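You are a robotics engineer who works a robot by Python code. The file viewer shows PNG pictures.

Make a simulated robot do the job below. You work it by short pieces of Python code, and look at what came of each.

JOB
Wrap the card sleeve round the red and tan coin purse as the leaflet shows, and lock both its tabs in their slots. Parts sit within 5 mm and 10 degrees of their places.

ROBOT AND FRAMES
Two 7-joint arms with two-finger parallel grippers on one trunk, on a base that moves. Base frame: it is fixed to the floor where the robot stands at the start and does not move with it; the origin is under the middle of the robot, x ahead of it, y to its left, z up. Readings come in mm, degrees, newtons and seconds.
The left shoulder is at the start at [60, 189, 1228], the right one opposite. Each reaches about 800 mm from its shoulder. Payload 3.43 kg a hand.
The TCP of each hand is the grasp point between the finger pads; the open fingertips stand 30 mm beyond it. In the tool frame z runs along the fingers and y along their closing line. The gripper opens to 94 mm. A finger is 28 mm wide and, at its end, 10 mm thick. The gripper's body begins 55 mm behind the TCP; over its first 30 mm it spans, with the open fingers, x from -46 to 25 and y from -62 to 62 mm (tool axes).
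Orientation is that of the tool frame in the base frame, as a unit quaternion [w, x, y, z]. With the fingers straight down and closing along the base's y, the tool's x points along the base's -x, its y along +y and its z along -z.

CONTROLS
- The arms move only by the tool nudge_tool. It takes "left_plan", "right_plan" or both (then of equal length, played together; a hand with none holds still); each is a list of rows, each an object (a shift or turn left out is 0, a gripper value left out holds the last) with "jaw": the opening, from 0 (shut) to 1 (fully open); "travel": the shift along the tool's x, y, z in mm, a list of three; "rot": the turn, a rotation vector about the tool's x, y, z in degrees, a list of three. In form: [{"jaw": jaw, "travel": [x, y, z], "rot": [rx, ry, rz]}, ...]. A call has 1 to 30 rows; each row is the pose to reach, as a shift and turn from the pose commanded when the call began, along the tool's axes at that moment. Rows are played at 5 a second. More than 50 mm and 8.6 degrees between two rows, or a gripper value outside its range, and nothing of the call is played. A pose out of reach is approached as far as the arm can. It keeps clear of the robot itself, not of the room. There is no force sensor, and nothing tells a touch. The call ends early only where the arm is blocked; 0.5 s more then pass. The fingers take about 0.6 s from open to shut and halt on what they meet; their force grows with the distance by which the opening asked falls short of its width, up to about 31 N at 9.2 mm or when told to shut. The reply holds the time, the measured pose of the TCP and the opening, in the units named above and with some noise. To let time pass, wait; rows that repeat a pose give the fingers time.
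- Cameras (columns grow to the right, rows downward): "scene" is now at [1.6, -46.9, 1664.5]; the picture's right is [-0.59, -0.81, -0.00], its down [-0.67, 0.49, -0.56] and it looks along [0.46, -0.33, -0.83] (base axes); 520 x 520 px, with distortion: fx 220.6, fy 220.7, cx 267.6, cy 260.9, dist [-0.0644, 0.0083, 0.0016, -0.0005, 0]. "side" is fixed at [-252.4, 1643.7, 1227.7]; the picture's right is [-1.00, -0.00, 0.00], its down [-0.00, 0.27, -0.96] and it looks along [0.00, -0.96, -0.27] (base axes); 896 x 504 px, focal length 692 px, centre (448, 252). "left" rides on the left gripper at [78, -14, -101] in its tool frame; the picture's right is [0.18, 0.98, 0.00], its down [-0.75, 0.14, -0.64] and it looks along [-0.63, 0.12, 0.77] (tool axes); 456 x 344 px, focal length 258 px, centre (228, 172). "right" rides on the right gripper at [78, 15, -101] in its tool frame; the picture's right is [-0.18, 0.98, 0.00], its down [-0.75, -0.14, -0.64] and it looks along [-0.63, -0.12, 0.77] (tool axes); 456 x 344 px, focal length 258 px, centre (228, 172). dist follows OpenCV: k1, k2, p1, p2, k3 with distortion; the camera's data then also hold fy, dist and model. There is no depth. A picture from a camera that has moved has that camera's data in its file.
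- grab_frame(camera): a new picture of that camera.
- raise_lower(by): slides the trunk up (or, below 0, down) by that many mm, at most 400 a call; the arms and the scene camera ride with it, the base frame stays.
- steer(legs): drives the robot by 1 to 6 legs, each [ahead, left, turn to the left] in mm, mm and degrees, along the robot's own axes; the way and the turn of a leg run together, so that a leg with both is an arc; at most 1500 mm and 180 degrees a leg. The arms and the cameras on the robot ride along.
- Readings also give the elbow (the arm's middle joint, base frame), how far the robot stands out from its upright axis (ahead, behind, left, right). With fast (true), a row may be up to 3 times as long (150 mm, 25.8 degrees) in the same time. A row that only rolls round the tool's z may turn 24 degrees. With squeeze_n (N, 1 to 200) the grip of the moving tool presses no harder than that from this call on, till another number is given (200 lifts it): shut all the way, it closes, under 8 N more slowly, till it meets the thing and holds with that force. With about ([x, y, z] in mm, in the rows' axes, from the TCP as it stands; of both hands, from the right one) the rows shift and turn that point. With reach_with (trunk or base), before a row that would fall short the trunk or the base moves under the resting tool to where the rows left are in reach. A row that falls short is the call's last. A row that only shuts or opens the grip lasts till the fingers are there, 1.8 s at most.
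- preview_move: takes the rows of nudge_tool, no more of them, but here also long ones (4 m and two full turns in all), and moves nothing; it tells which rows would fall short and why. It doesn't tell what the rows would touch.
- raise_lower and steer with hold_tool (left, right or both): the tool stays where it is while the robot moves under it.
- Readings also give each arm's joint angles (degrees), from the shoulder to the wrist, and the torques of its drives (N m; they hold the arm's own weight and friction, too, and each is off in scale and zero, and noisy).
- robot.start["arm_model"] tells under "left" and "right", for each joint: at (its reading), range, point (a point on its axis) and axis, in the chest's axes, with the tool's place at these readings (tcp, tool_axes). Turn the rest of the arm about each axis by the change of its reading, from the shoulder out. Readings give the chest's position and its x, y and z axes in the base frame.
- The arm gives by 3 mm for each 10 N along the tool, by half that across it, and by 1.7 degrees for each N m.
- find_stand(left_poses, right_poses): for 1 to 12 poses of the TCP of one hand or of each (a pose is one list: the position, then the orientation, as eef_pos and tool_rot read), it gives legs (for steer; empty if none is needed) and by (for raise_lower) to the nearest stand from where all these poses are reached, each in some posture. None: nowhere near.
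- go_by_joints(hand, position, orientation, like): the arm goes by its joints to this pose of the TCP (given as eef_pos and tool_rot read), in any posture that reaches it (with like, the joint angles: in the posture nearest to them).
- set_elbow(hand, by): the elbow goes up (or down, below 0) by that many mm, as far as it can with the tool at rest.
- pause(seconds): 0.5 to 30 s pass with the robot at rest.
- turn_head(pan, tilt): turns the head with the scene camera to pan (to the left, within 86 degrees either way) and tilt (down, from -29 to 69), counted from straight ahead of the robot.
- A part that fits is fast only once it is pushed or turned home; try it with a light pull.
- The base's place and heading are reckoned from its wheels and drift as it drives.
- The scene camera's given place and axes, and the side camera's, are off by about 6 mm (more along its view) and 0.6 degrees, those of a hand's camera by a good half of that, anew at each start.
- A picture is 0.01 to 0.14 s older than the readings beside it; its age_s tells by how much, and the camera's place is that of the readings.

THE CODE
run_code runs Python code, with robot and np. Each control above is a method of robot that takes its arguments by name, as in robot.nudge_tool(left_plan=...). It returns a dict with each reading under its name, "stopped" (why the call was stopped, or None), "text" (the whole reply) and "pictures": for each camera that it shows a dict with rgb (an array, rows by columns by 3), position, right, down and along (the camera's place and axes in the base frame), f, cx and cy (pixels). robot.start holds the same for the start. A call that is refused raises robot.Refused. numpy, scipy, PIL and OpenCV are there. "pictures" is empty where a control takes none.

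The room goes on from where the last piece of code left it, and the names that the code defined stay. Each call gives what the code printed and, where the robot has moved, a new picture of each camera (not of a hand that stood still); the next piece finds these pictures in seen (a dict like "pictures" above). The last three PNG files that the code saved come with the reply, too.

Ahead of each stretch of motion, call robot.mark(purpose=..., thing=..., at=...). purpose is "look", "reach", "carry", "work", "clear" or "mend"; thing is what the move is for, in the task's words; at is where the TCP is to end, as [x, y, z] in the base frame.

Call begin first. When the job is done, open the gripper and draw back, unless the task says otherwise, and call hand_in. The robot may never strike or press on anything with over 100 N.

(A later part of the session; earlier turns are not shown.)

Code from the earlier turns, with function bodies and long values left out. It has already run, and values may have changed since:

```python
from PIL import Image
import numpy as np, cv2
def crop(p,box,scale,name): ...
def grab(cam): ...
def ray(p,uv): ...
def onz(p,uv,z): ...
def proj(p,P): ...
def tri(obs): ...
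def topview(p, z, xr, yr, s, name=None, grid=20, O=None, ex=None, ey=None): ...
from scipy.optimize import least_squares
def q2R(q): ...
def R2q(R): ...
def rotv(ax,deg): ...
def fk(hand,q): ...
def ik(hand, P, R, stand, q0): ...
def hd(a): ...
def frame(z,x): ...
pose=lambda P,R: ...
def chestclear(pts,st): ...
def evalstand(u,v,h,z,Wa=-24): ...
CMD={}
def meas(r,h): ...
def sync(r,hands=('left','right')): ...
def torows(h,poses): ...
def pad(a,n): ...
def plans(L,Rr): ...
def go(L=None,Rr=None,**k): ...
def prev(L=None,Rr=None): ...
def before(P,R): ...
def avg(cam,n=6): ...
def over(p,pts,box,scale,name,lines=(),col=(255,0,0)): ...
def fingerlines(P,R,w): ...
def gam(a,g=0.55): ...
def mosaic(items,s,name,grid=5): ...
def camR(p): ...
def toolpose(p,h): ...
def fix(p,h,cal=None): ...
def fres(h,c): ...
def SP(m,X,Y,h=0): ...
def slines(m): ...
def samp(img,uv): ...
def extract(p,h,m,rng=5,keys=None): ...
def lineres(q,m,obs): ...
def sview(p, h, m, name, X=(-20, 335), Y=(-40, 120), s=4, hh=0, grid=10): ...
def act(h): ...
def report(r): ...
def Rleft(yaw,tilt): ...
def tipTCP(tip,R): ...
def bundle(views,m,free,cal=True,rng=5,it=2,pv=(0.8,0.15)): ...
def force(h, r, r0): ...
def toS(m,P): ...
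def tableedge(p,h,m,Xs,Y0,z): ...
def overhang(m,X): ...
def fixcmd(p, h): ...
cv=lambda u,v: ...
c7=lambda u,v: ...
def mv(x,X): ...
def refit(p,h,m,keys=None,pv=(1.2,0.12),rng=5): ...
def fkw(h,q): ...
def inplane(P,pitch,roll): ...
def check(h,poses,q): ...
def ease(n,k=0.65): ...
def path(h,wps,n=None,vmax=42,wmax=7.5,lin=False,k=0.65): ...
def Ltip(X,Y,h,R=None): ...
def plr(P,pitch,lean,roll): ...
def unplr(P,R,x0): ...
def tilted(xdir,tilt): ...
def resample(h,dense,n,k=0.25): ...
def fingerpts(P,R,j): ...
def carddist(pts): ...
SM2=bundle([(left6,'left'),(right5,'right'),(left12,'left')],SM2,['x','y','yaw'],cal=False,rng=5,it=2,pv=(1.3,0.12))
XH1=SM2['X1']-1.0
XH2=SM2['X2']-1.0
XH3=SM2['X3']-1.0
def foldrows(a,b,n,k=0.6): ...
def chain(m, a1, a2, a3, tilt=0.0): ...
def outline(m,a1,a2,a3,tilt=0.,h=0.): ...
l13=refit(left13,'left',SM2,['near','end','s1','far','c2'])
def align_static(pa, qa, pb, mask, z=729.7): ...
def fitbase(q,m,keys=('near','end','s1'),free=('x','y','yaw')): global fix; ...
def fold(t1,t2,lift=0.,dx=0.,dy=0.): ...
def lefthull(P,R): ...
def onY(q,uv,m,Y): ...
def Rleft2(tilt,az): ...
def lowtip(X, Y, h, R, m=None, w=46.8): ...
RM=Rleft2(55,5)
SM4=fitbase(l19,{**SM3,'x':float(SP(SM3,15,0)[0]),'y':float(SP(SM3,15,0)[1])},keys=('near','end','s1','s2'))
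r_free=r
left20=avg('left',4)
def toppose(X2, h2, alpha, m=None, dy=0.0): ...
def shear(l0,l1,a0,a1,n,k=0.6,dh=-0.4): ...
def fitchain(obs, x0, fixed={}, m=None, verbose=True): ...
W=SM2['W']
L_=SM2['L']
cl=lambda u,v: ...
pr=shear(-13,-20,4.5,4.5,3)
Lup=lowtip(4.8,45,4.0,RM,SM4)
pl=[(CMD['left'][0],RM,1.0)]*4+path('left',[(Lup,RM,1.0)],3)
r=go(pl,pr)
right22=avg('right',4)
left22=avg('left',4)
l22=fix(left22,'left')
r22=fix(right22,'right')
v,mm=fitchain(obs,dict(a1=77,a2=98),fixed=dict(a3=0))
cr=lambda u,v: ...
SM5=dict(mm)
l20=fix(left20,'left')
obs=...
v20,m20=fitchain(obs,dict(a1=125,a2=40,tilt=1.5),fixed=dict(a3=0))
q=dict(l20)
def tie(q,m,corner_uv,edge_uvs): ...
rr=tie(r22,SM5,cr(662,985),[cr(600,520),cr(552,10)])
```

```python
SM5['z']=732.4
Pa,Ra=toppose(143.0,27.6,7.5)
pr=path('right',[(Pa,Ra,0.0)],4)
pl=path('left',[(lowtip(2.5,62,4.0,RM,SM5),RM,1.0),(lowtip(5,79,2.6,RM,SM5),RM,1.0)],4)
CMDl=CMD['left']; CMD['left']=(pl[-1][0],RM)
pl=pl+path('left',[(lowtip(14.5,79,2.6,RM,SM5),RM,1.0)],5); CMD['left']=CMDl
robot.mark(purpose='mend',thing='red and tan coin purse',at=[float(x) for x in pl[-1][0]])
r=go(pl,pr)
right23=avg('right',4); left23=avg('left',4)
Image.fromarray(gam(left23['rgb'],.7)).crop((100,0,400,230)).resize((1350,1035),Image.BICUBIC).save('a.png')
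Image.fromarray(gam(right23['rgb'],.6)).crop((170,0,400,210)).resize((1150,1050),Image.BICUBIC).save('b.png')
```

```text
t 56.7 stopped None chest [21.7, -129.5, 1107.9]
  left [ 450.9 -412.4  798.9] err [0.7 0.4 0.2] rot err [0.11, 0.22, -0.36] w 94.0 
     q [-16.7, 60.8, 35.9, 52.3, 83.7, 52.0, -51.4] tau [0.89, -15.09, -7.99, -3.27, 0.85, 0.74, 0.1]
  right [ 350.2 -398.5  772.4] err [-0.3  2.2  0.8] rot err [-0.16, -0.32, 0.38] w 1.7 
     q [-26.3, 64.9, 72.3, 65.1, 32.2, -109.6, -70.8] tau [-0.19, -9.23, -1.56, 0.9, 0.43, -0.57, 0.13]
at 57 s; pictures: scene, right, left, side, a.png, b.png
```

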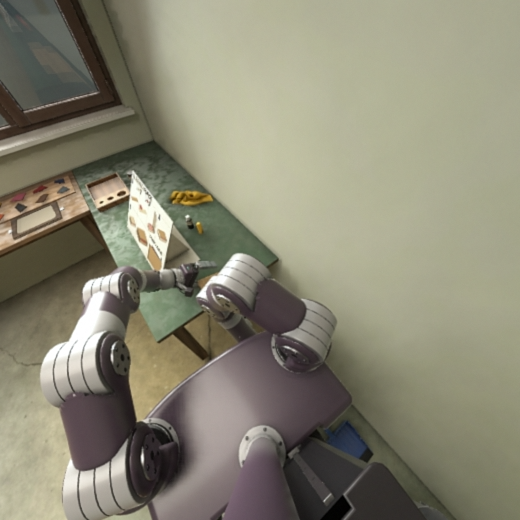

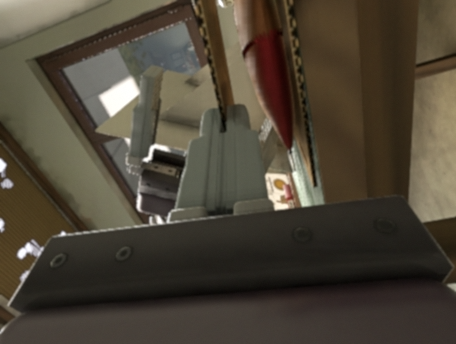

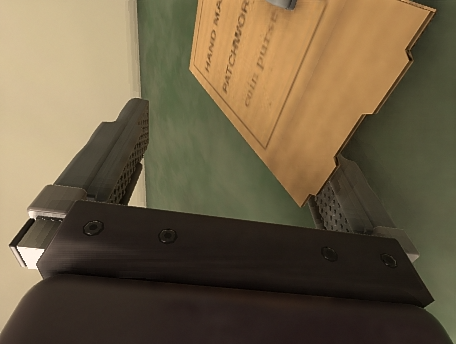

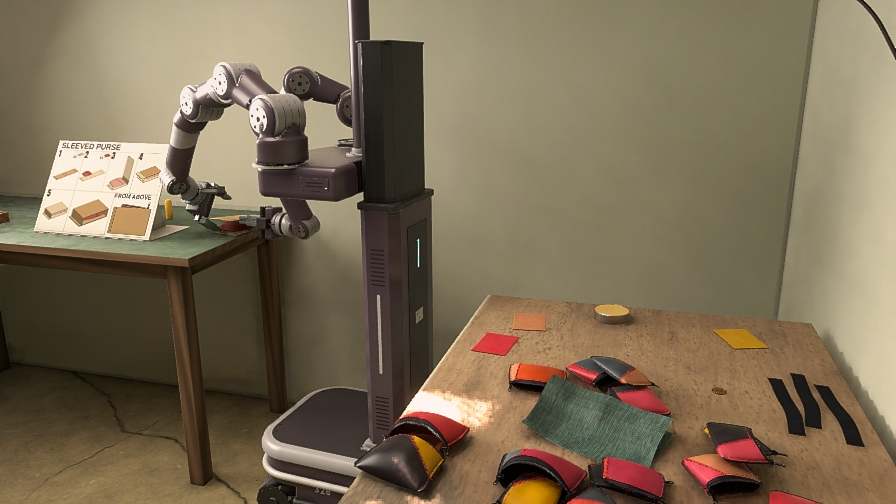

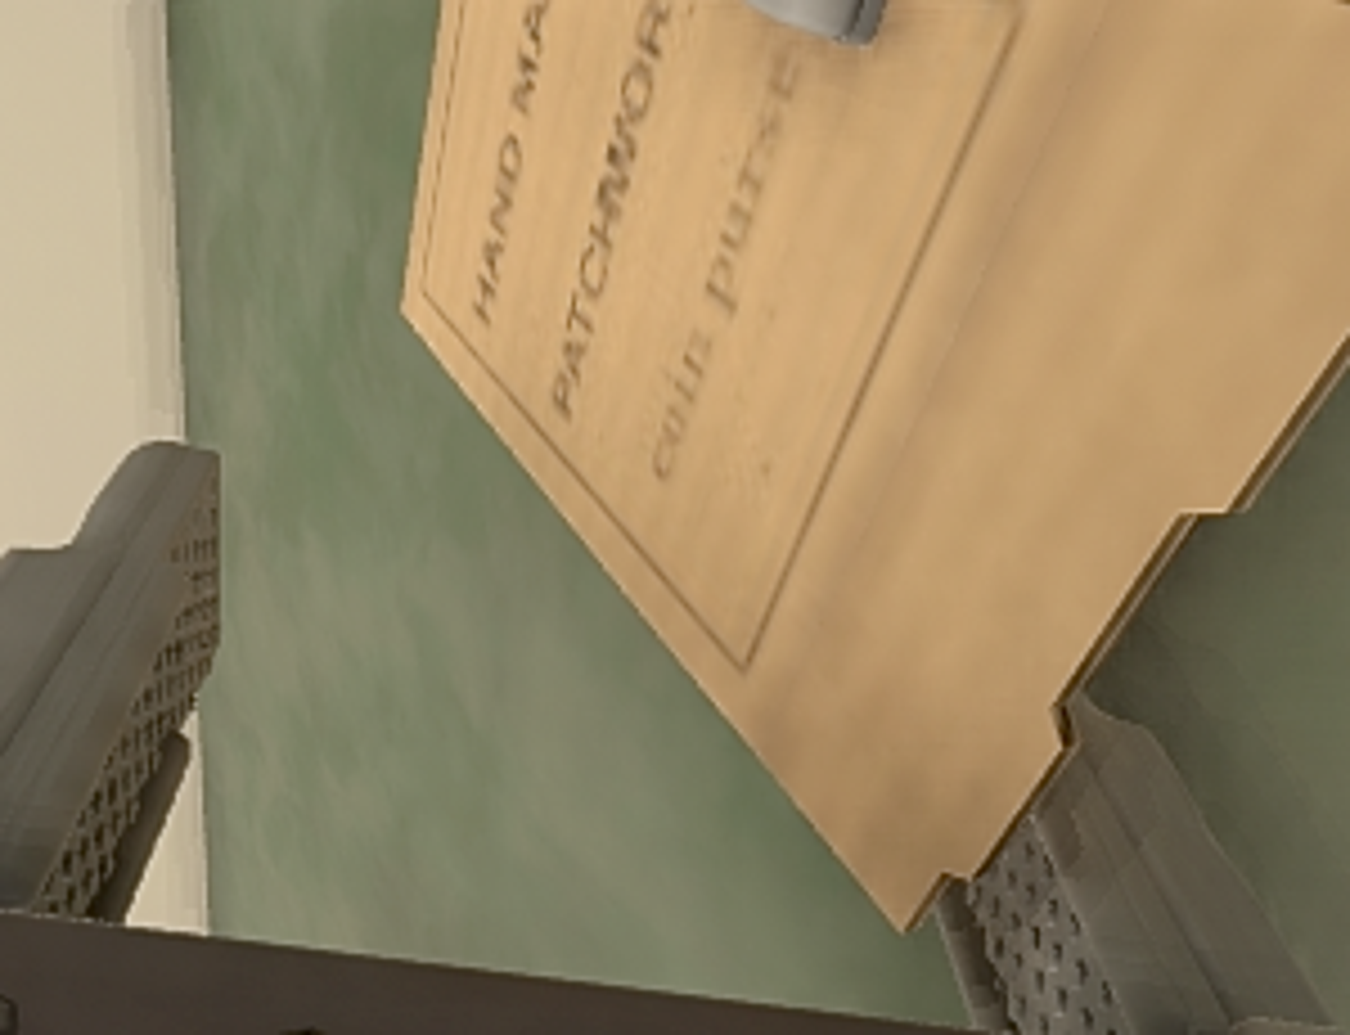

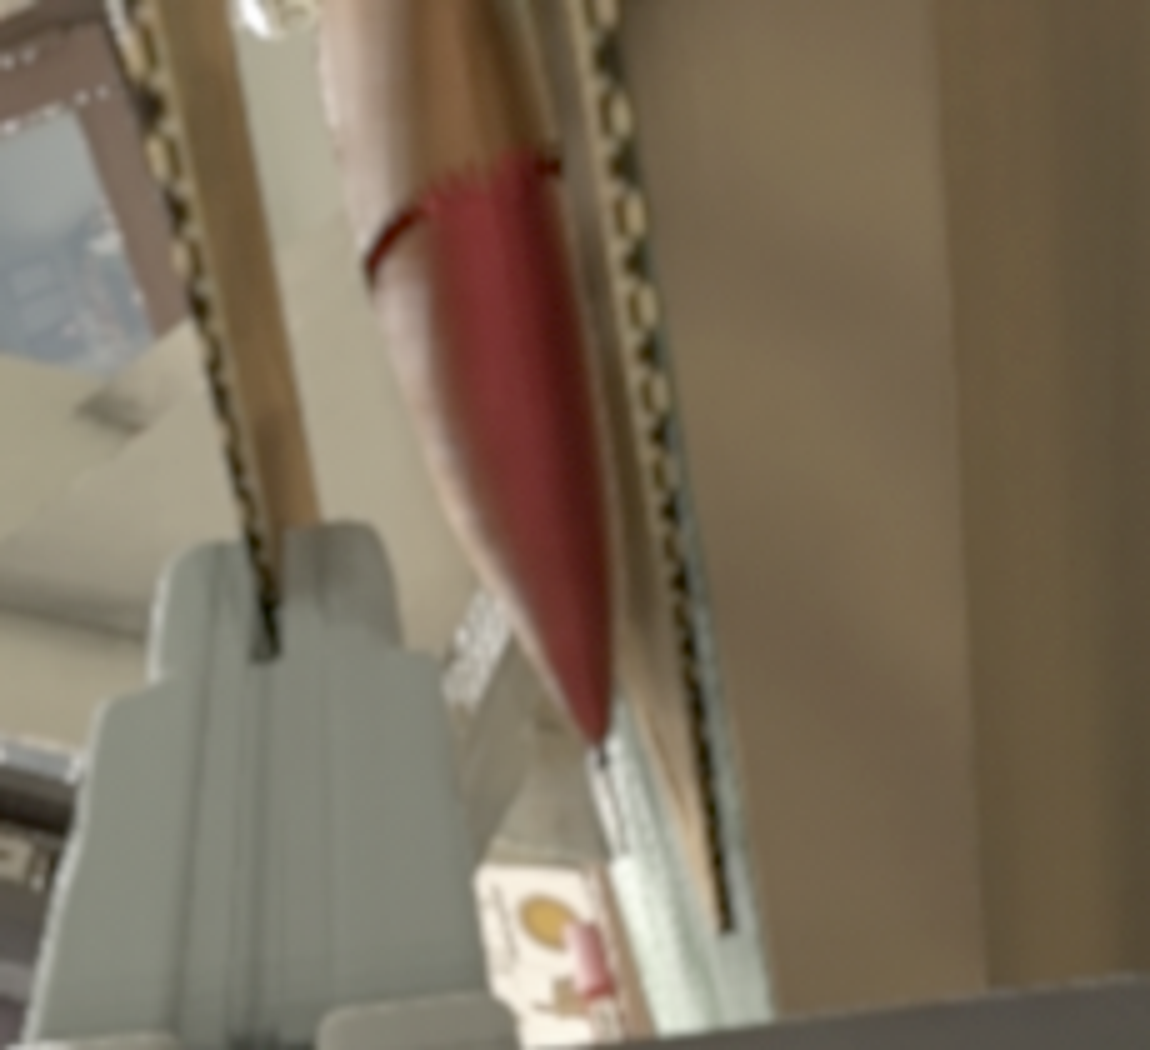

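```python
r23=fix(right23,'right')
print('corner before',toS(SM5,onY(r22,cr(662,985),SM5,0)),'now',toS(SM5,onY(r23,cr(718,932),SM5,0)))
print('tcp before',toS(SM5,toolpose(right22,'right')[0]),'now',toS(SM5,toolpose(right23,'right')[0]))
for q,a,b,c in ((r22,(662,985),(470,262),(555,815)),(r23,(718,932),(485,170),(600,765))):
    c0=toS(SM5,onY(q,cr(*a),SM5,0)); print('sb',toS(SM5,onY(q,cr(*b),SM5,11))-c0,'tip',toS(SM5,onY(q,cr(*c),SM5,22))-c0)
for uv in [(718,932),(655,520),(572,10)]: print('base edge',toS(SM5,onY(r23,cr(*uv),SM5,0)))
```

```text
corner before [-0.9 -0.   2.4] now [4.9 0.  1. ]
tcp before [ 51.  -16.7  36.3] now [ 51.8 -17.1  40. ]
sb [87.8 11.   7.8] tip [12.6 22.   8.5]
sb [88.3 11.   8.1] tip [12.3 22.   8.5]
base edge [4.9 0.  1. ]
base edge [61.4 -0.   0.9]
base edge [104.4   0.    1.2]
at 57 s; pictures: none, as the robot has not moved
```

```python
pl=path('left',[(lowtip(20.0,79,2.6,RM,SM5),RM,1.0)],4)
robot.mark(purpose='mend',thing='red and tan coin purse',at=[float(x) for x in pl[-1][0]])
r=go(pl,None)
right24=avg('right',4); r24=dict(r23); r24['rgb']=right24['rgb']
Image.fromarray(gam(right24['rgb'],.6)).crop((170,0,400,210)).resize((1150,1050),Image.BICUBIC).save('b.png')
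```

```text
t 57.8 stopped None chest [21.7, -129.5, 1107.9]
  left [ 448.2 -419.2  798.7] err [ 0.2 -1.5 -0. ] rot err [0.07, 0.11, -0.29] w 93.9 
     q [-17.5, 61.2, 35.6, 51.9, 84.0, 51.6, -51.0] tau [0.48, -14.6, -7.62, -2.92, 0.78, 0.68, 0.11]
  right [ 350.3 -398.4  772.8] err [-0.2  2.3  1.3] rot err [-0.13, -0.25, 0.32] w 1.7 
     q [-26.2, 64.9, 72.3, 65.2, 32.2, -109.5, -70.9] tau [-0.6, -9.37, -1.14, 1.33, 0.35, -0.46, 0.15]
at 58 s; pictures: scene, left, side, b.png
```

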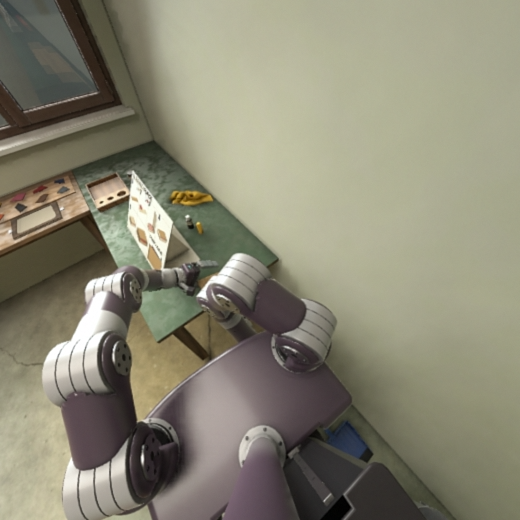

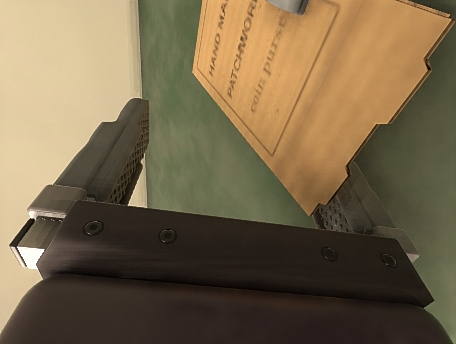

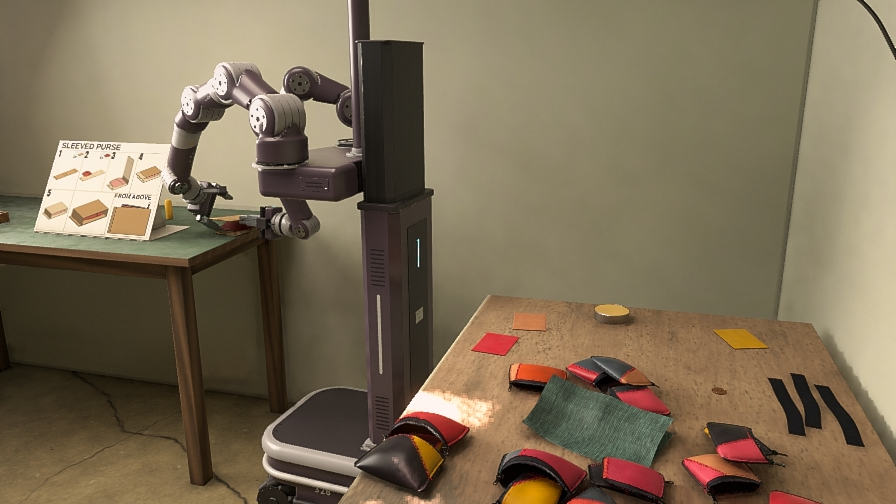

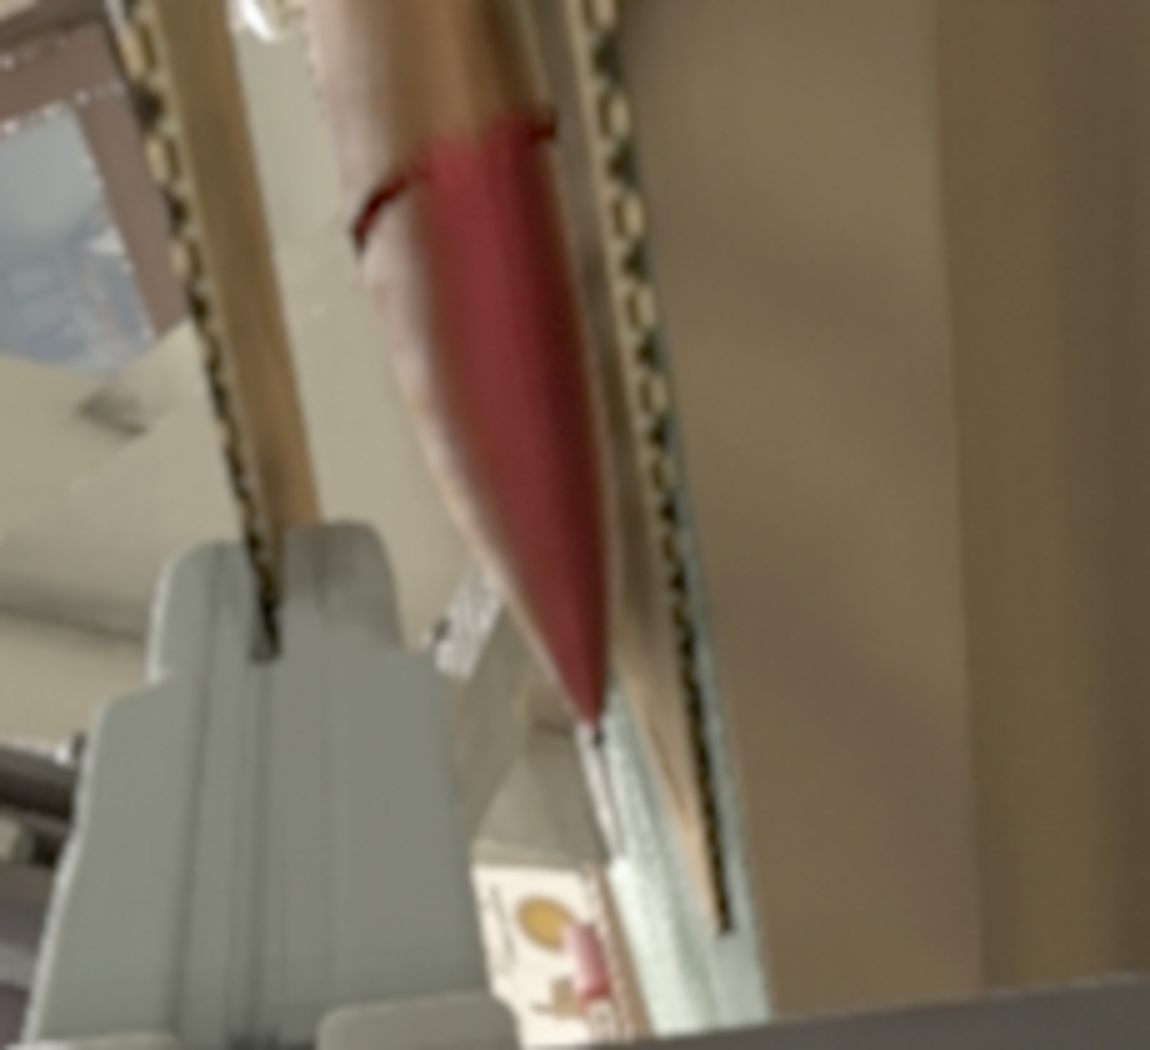

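```python
for q,a,b,c in ((r23,(718,932),(485,170),(600,765)),(r24,(718,933),(477,133),(596,742))):
    c0=toS(SM5,onY(q,cr(*a),SM5,0)); print('sb',toS(SM5,onY(q,cr(*b),SM5,11))-c0,'tip',toS(SM5,onY(q,cr(*c),SM5,22))-c0)
# bearing of the same marks for the purse as first placed / as the leaflet has it
P_=np.array([(18.0,28),(18.6,24),(20,21.3),(22.5,19.7)])-[0.7,0]
cam=toS(SM5,r24['position'])-c0
for X,Y in P_: print('placed tip seen at Y=22 ->',round(X+(22-Y)*(X-cam[0])/(Y-cam[1]),1))
```

```text
sb [88.3 11.   8.1] tip [12.3 22.   8.5]
sb [91.5 11.   8.1] tip [16.3 22.   8.4]
placed tip seen at Y=22 -> 21.6
placed tip seen at Y=22 -> 19.4
placed tip seen at Y=22 -> 18.8
placed tip seen at Y=22 -> 20.1
at 58 s; pictures: none, as the robot has not moved
```

```python
pl=path('left',[(lowtip(22.4,79,2.6,RM,SM5),RM,1.0)],2)
robot.mark(purpose='mend',thing='red and tan coin purse',at=[float(x) for x in pl[-1][0]])
CMDl=CMD['left']; CMD['left']=(pl[-1][0],RM)
RF=Rleft2(50,0)
wl=[(lowtip(0,66,6,RM,SM5),RM,1.0),(lowtip(-27,50,22,RM,SM5),Rleft2(53,3),1.0),(lowtip(-34,43,48,RF,SM5),RF,1.0)]
pl2=path('left',wl,10); CMD['left']=CMDl
# clearance of the lower finger and the palm from the flap's end
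tipX,tipH=138-152.6*np.cos(np.radians(7)),28.4+152.6*np.sin(np.radians(7))
def lowpoly(P,R): return np.array([toS(SM5,P+R@np.array([0,y,z]))[[0,2]] for y,z in [(56.8,30),(46.8,30),(44,8),(44,-55),(66,-55),(64,8)]]).astype(np.float32)
print([round(-cv2.pointPolygonTest(lowpoly(P,R),(float(tipX),float(tipH)),True),1) for P,R,j in pl+pl2])
prev(pl+pl2,None)
```

```text
[3.6, 2.9, 5.2, 8.3, 11.6, 14.9, 18.0, 19.7, 17.3, 14.0, 14.4, 16.6]
every row is in reach
at 58 s; pictures: scene, side
```

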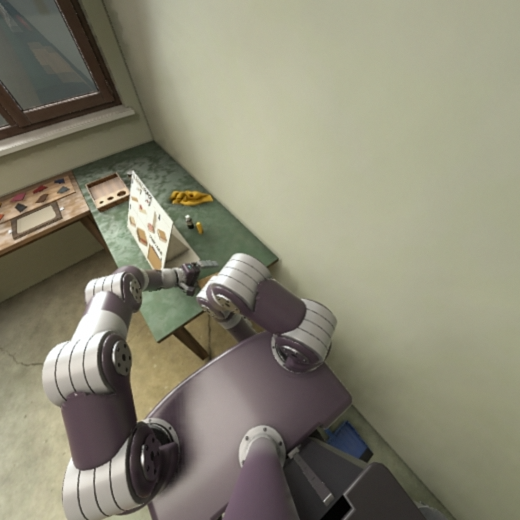

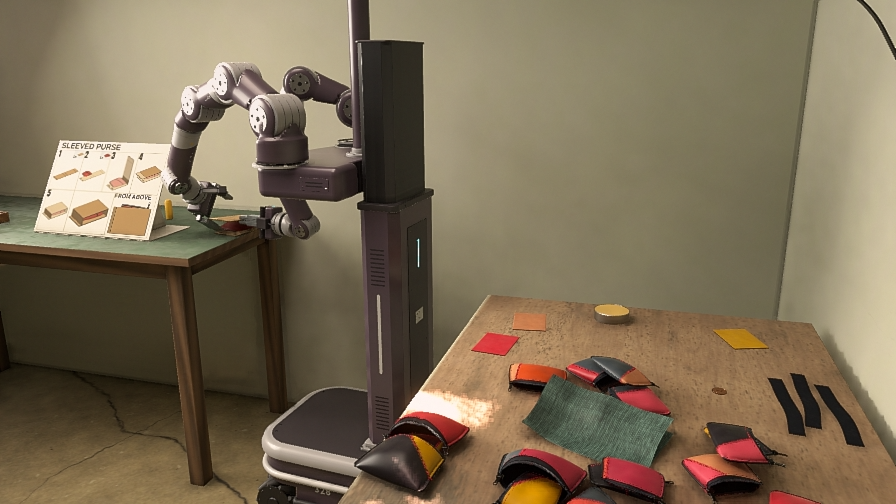

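```python
r=go(pl+[pl[-1]]+pl2,None)
right25=avg('right',4); left25=avg('left',6); r25=dict(r23); r25['rgb']=right25['rgb']
Image.fromarray(gam(left25['rgb'],.7)).crop((130,0,360,170)).resize((1380,1020),Image.BICUBIC).save('a.png')
Image.fromarray(gam(right25['rgb'],.6)).crop((170,0,400,210)).resize((1150,1050),Image.BICUBIC).save('b.png')
```

```text
t 60.8 stopped None chest [21.5, -129.5, 1107.9]
  left [ 433.7 -359.7  842.7] err [-1.4 -1.4 -0.5] rot err [-0.13, 0.21, 0.21] w 94.0 
     q [-13.2, 44.6, 41.4, 65.8, 75.7, 51.6, -53.4] tau [1.01, -13.3, -8.14, -3.34, 0.67, 0.8, 0.18]
  right [ 349.8 -398.   772.5] err [-0.7  2.7  1. ] rot err [-0.18, -0.31, 0.34] w 1.7 
     q [-26.2, 65.0, 72.3, 65.1, 32.1, -109.6, -70.9] tau [-0.4, -9.28, -1.24, 1.15, 0.34, -0.56, 0.16]
at 61 s; pictures: scene, left, side, a.png, b.png
```

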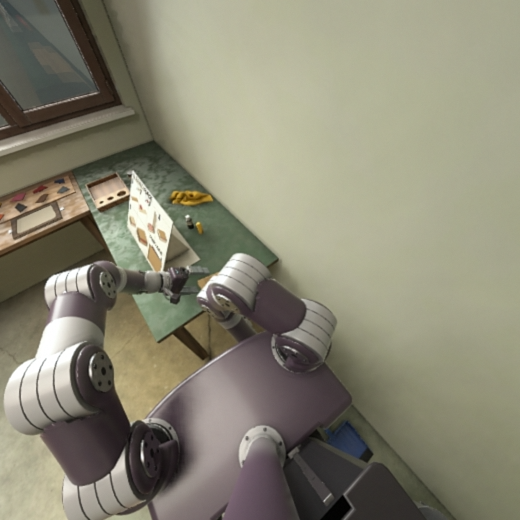

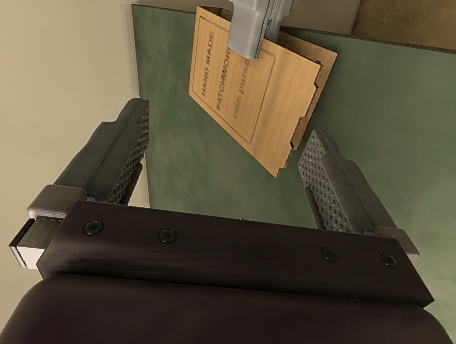

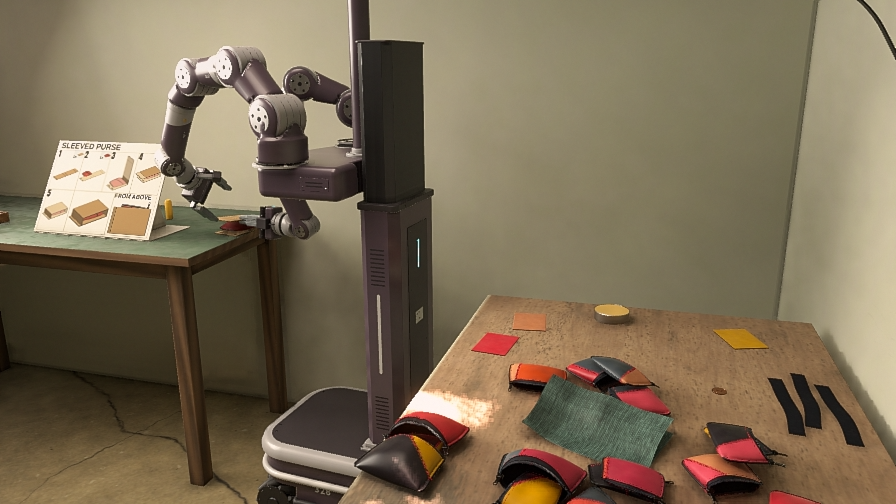

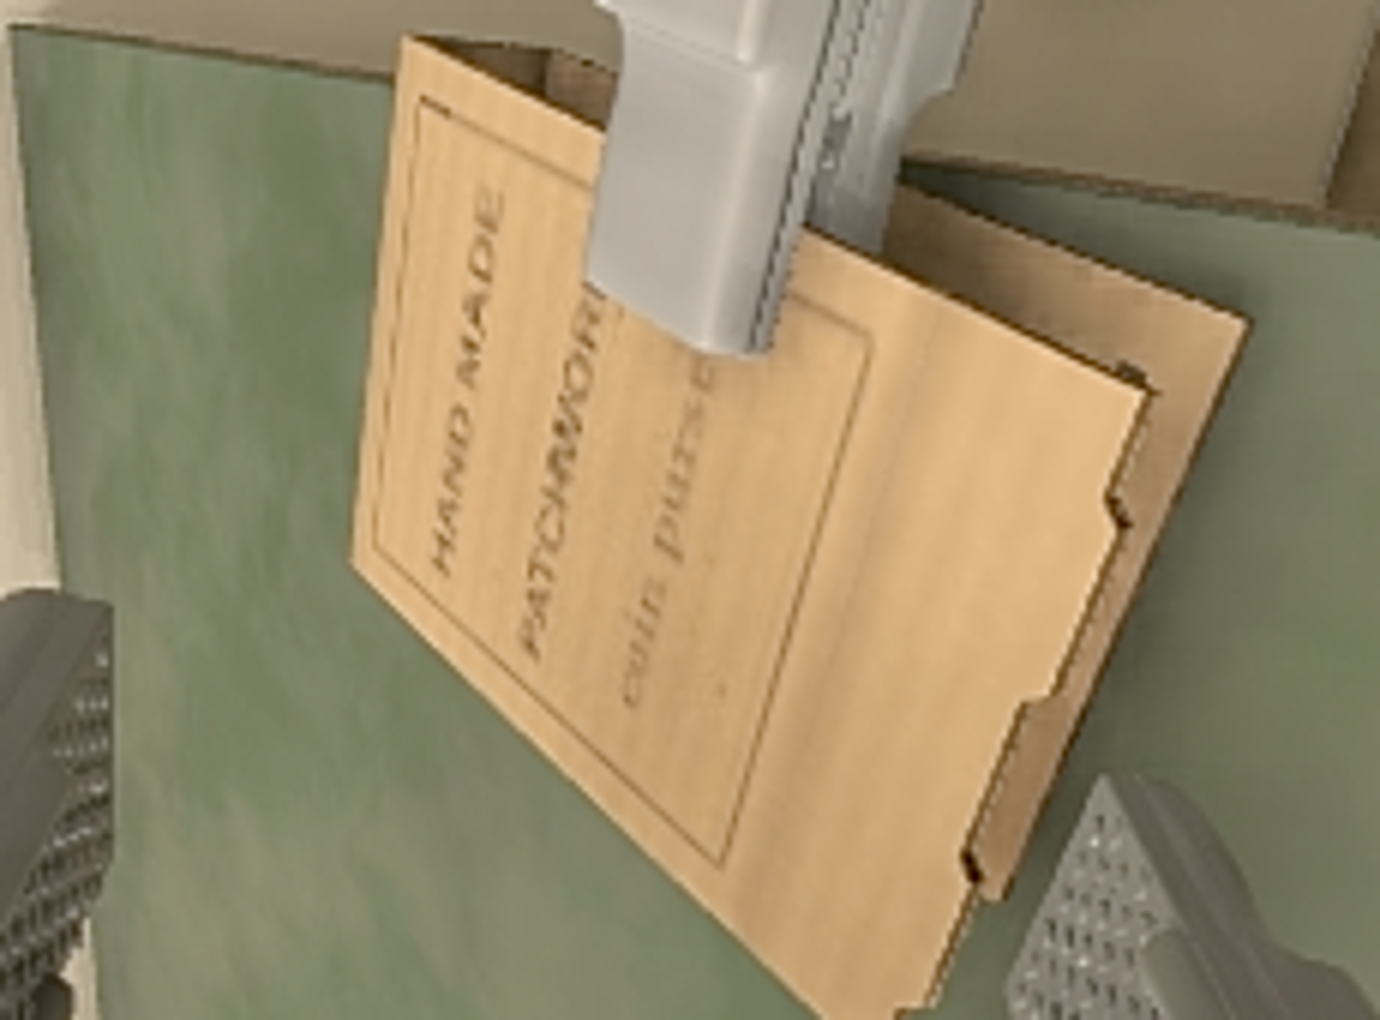

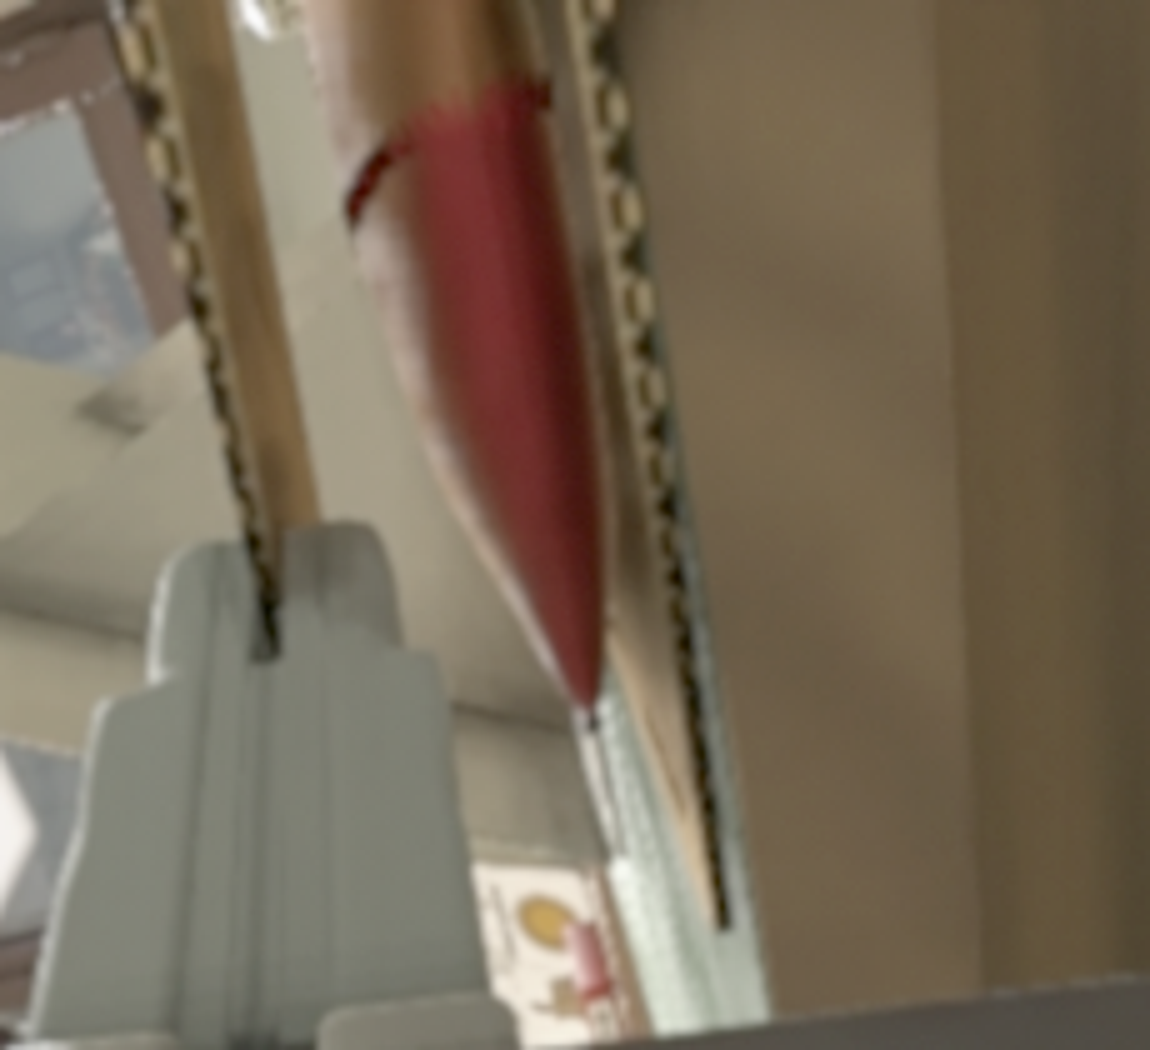

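```python
c0=toS(SM5,onY(r25,cr(718,930),SM5,0)); print('sb',toS(SM5,onY(r25,cr(472,104),SM5,11))-c0,'tip',toS(SM5,onY(r25,cr(592,725),SM5,22))-c0)
l25=fix(left25,'left'); cl=lambda u,v:(130+u/6,v/6)
obs=[(l25,cl(1247,321),0,0,0,0),(l25,cl(1000,900),0,0,W,0),(l25,cl(1143,391),3,L_,0,-3),(l25,cl(351,563),2,XH2,W,-3),(l25,cl(402,37),2,XH2,0,-3),(l25,cl(1022,707),3,L_,31.5,-3),(l25,cl(962,852),3,L_,W-31.5,-3),(l25,cl(548,52),0,XH1-1.5,0,0)]
v,SM6=fitchain(obs,dict(a1=90,a2=83,dx=8),fixed=dict(a3=0))
c6=chain(SM6,v['a1'],v['a2'],0,v['tilt']); print('hinge 3',toS(SM6,c6(2,XH3,0,-1.5)),'z',SM6['z'])
over(l25,[],(130,0,360,190),5.5,'a.png',outline(SM6,v['a1'],v['a2'],0,v['tilt'],h=-3),col=(0,255,255))
```

```text
sb [93.2 11.   8.1] tip [18.5 22.   8.5]
{'dx': (11.37, 0.37), 'dy': (-2.5, 0.22), 'dz': (-2.53, 0.65), 'dyaw': (0.22, 0.1), 'a1': (93.02, 0.69), 'a2': (79.96, 0.83), 'tilt': (0.18, 0.24)} 
res [-0.3, -0.2, -0.0, 0.2, 0.1, 0.6, 0.1, 0.4, -0.4, -0.2, 0.3, -1.7, -0.4, 1.3, 0.6, -0.2]
hinge 3 [10.8  0.  43.2] z 730.1706060687989
at 61 s; pictures: a.png
```

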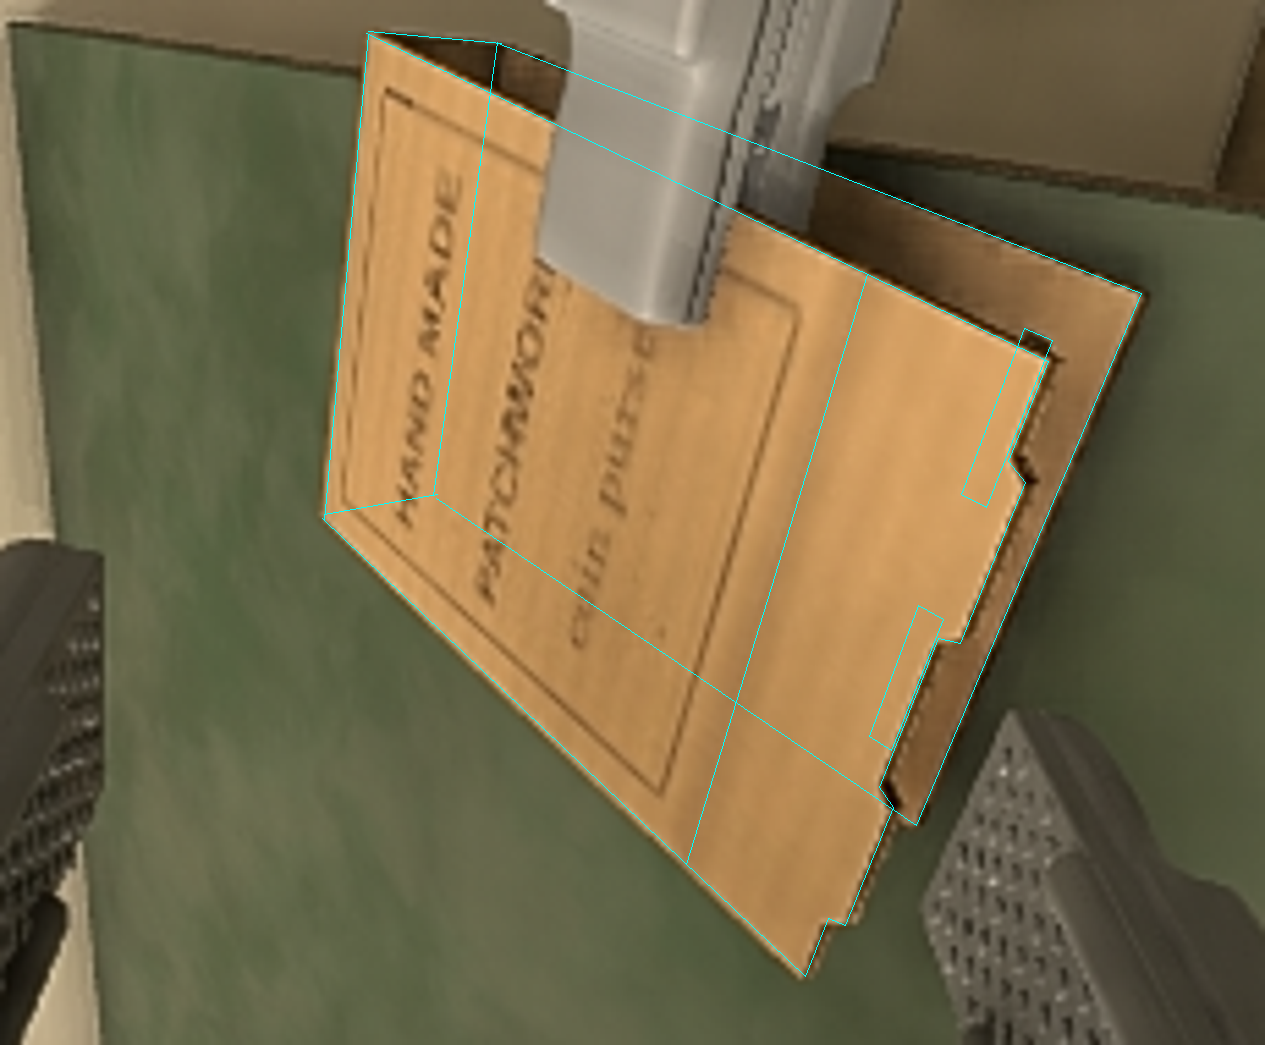

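```python
SL=dict(SM6); O=SP(SM4,9.2,-1.8); SL.update(x=float(O[0]),y=float(O[1]),z=731.7)
def pushpose(psi,h3=(10.8,43.2),sm=20.,gap=0.):
    p=np.radians(psi); d=np.array([-np.cos(p),np.sin(p)]); n=np.array([np.sin(p),np.cos(p)]); e=np.array([np.cos(np.radians(50)),np.sin(np.radians(50))])
    m=np.array(h3)+d*sm+n*(1.5+gap+5*abs(n@e)); c0=m-5*e
    return lowtip(c0[0],42,c0[1],RF,SL),c0
for psi in (7,-20,-50,-80,-100): print(psi,pushpose(psi)[1])
dense=path('left',[(lowtip(-27,42.5,56,RF,SL),RF,1.0),(lowtip(-15,42,54,RF,SL),RF,1.0),(pushpose(7)[0],RF,1.0)],40,k=0)
pl=resample('left',dense,5,0.2)
pl+=[(pushpose(p)[0],RF,1.0) for p in 7-107*ease(11,0.35)]
pl+=[pl[-1]]+[(pushpose(-100,gap=g)[0],RF,1.0) for g in (3,7,10)]
robot.mark(purpose='work',thing='card sleeve',at=[float(x) for x in pushpose(-100)[0]])
r=go(pl,None)
right26=avg('right',4); left26=avg('left',6)
Image.fromarray(gam(left26['rgb'],.7)).crop((150,0,400,200)).resize((1375,1100),Image.BICUBIC).save('a.png')
Image.fromarray(gam(right26['rgb'],.6)).crop((170,0,400,210)).resize((1150,1050),Image.BICUBIC).save('b.png')
```

```text
7 [-11.6  47.5]
-20 [-12.6  36.3]
-50 [-6.4 25. ]
-80 [ 0.2 20.4]
-100 [ 5.8 18.7]
min rows 0.7
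t 65.1 stopped None chest [21.6, -129.6, 1107.9]
  left [ 420.7 -389.6  813.3] err [1.6 0.2 1.8] rot err [-0.13, 0.22, 0.27] w 94.0 
     q [-17.6, 50.8, 40.9, 60.6, 79.4, 49.4, -53.3] tau [0.84, -14.01, -8.23, -2.76, 0.84, 0.77, 0.14]
  right [ 349.3 -398.8  773.3] err [-1.2  1.9  1.8] rot err [-0.15, -0.25, 0.21] w 1.7 
     q [-26.4, 64.9, 72.3, 65.1, 32.5, -109.4, -70.8] tau [-0.54, -9.81, -1.95, 0.55, -0.03, -1.03, 0.17]
at 65 s; pictures: scene, left, side, a.png, b.png
```

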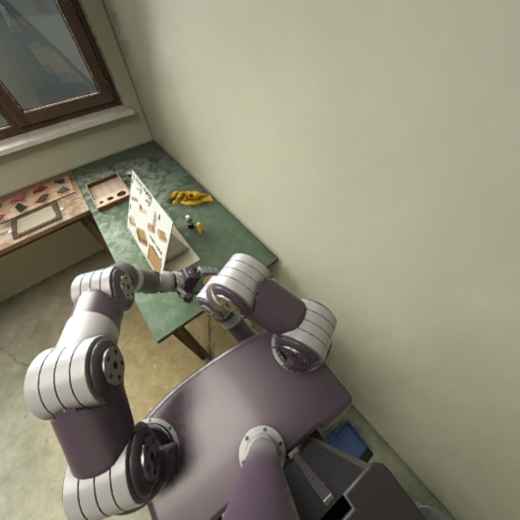

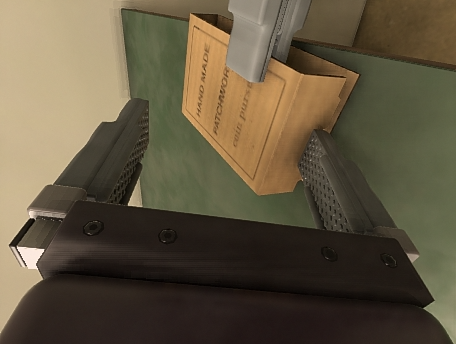

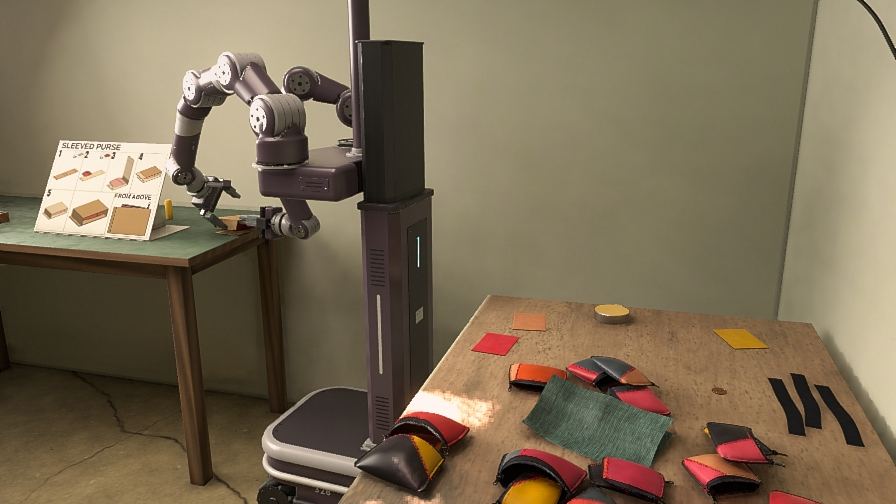

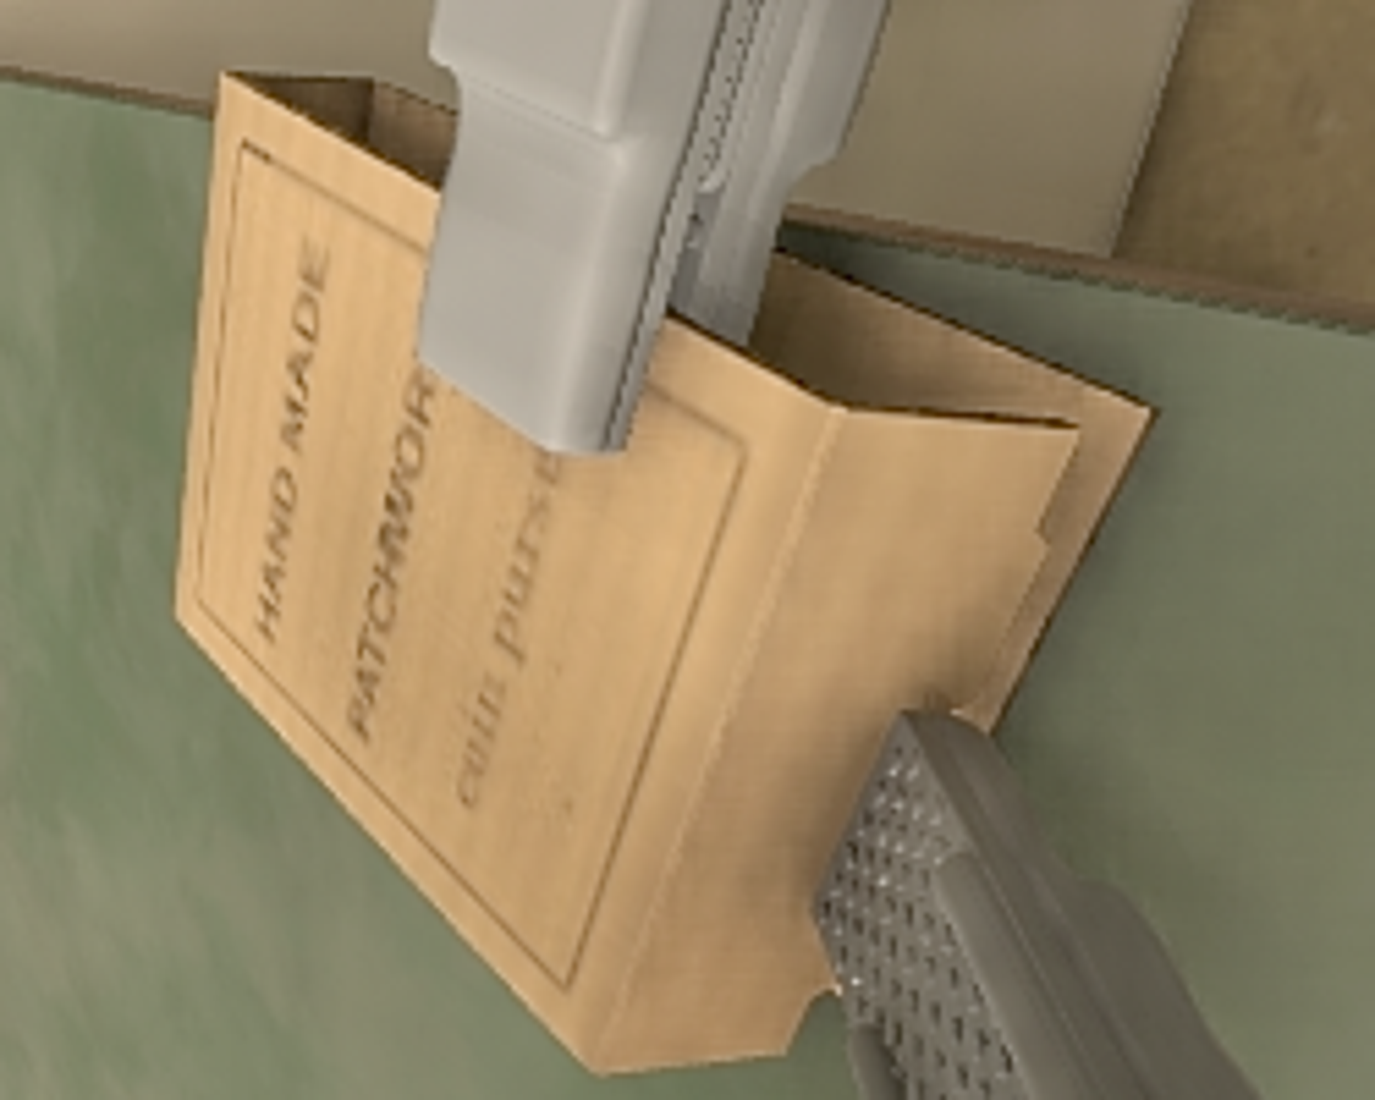

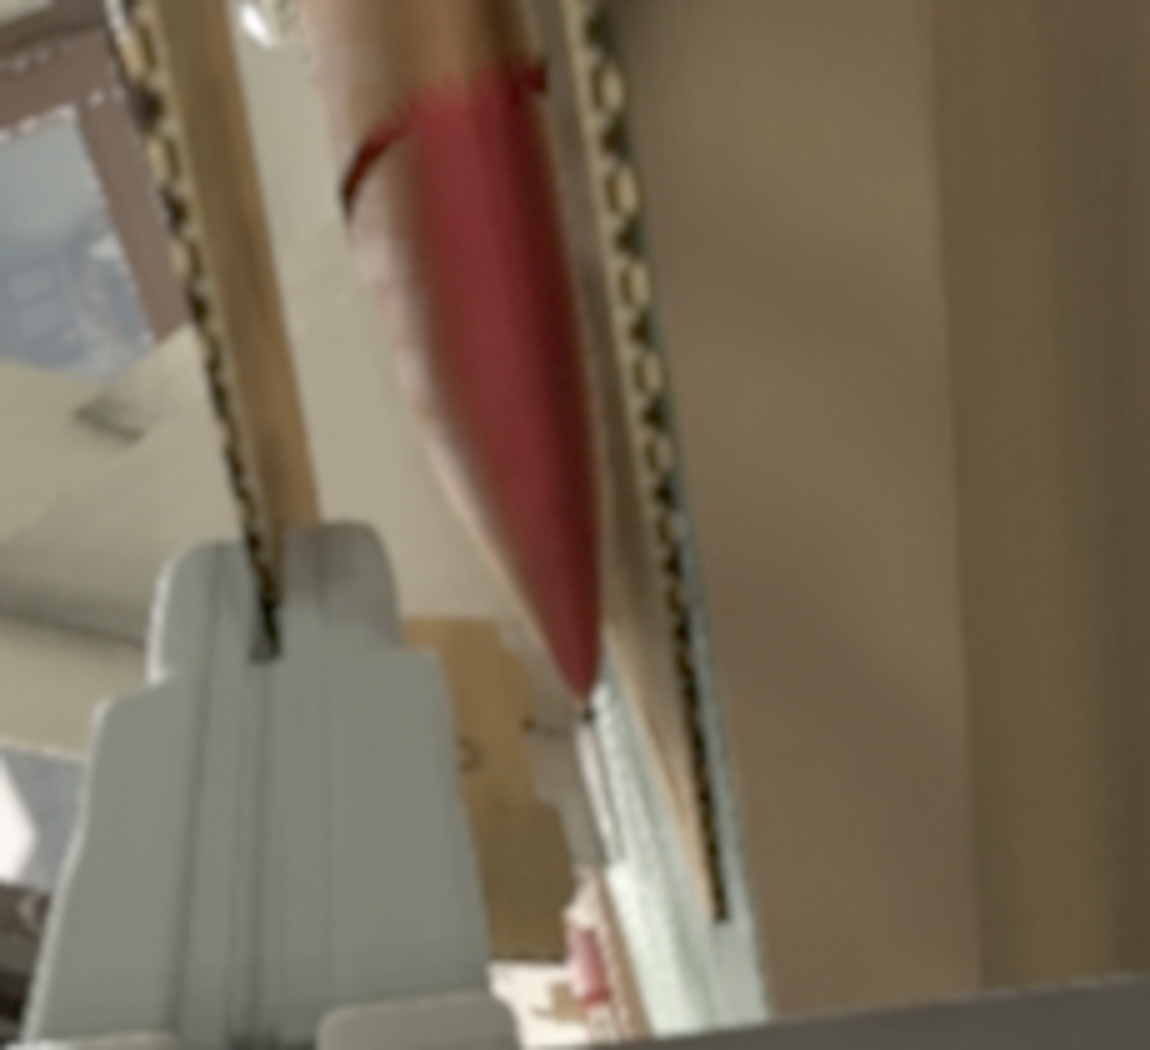

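```python
l26=fix(left26,'left'); cl=lambda u,v:(150+u/5.5,v/5.5)
obs=[(l26,cl(1152,409),0,0,0,0),(l26,cl(1077,430),3,L_,0,-3),(l26,cl(783,1052),3,L_,W,-3),(l26,cl(174,612),2,XH2,W,-3),(l26,cl(221,73),2,XH2,0,-3),(l26,cl(374,80),0,XH1-1.5,0,0),(l26,cl(843,408),3,XH3,0,-3)]
v,SM7=fitchain(obs,dict(a1=93,a2=80,a3=80,dx=10))
def info(v,m):
    c=chain(m,v['a1'],v['a2'],v['a3'],v['tilt']); print('hinge 3',toS(m,c(2,XH3,0,-1.5)),'tab end',toS(m,c(3,L_+3,0,-1.5)),'alpha %.1f'%(180-v['a1']-v['a2']-v['tilt']))
info(v,SM7)
Pl,Rl=toolpose(left26,'left'); print('finger upper corner',toS(SM7,Pl+Rl@np.array([0,47,30])),'cmd',toS(SL,CMD['left'][0]+RF@np.array([0,46.8,30])))
over(l26,[],(150,0,400,200),5.5,'a.png',outline(SM7,v['a1'],v['a2'],v['a3'],v['tilt'],h=-3),col=(0,255,255))
r26=dict(r23); r26['rgb']=gam(right26['rgb'],.6)
c0=toS(SM5,onY(r26,cr(716,922),SM5,0)); print('base corner',c0,'flap near corner',toS(SM5,onY(r26,cr(565,957),SM5,0))-c0,'far',toS(SM5,onY(r26,cr(497,620),SM5,W))-c0, 'sb',toS(SM5,onY(r26,cr(468,82),SM5,11))-c0,'tip',toS(SM5,onY(r26,cr(588,716),SM5,22))-c0)
```

```text
{'dx': (11.42, 0.39), 'dy': (-1.58, 0.19), 'dz': (-1.64, 0.83), 'dyaw': (-0.05, 0.09), 'a1': (96.31, 0.7), 'a2': (76.11, 0.85), 'a3': (78.25, 0.83), 'tilt': (0.09, 0.3)} 
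res [-0.2, -0.2, 0.4, -0.4, 0.0, -0.2, 0.2, 0.7, -0.4, -0.5, 0.5, -0.0, -0.4, 0.7]
hinge 3 [ 9.3  0.  44.2] tab end [-1.   0.  14.6] alpha 7.5
finger upper corner [-0.8 42.9 26.9] cmd [ 2.4 41.9 24.7]
base corner [6.6 0.  1.1] flap near corner [-0.3  0.  18.5] far [-1.2 83.8 17.4] sb [93.5 11.   7.9] tip [18.6 22.   8.6]
at 65 s; pictures: a.png
```

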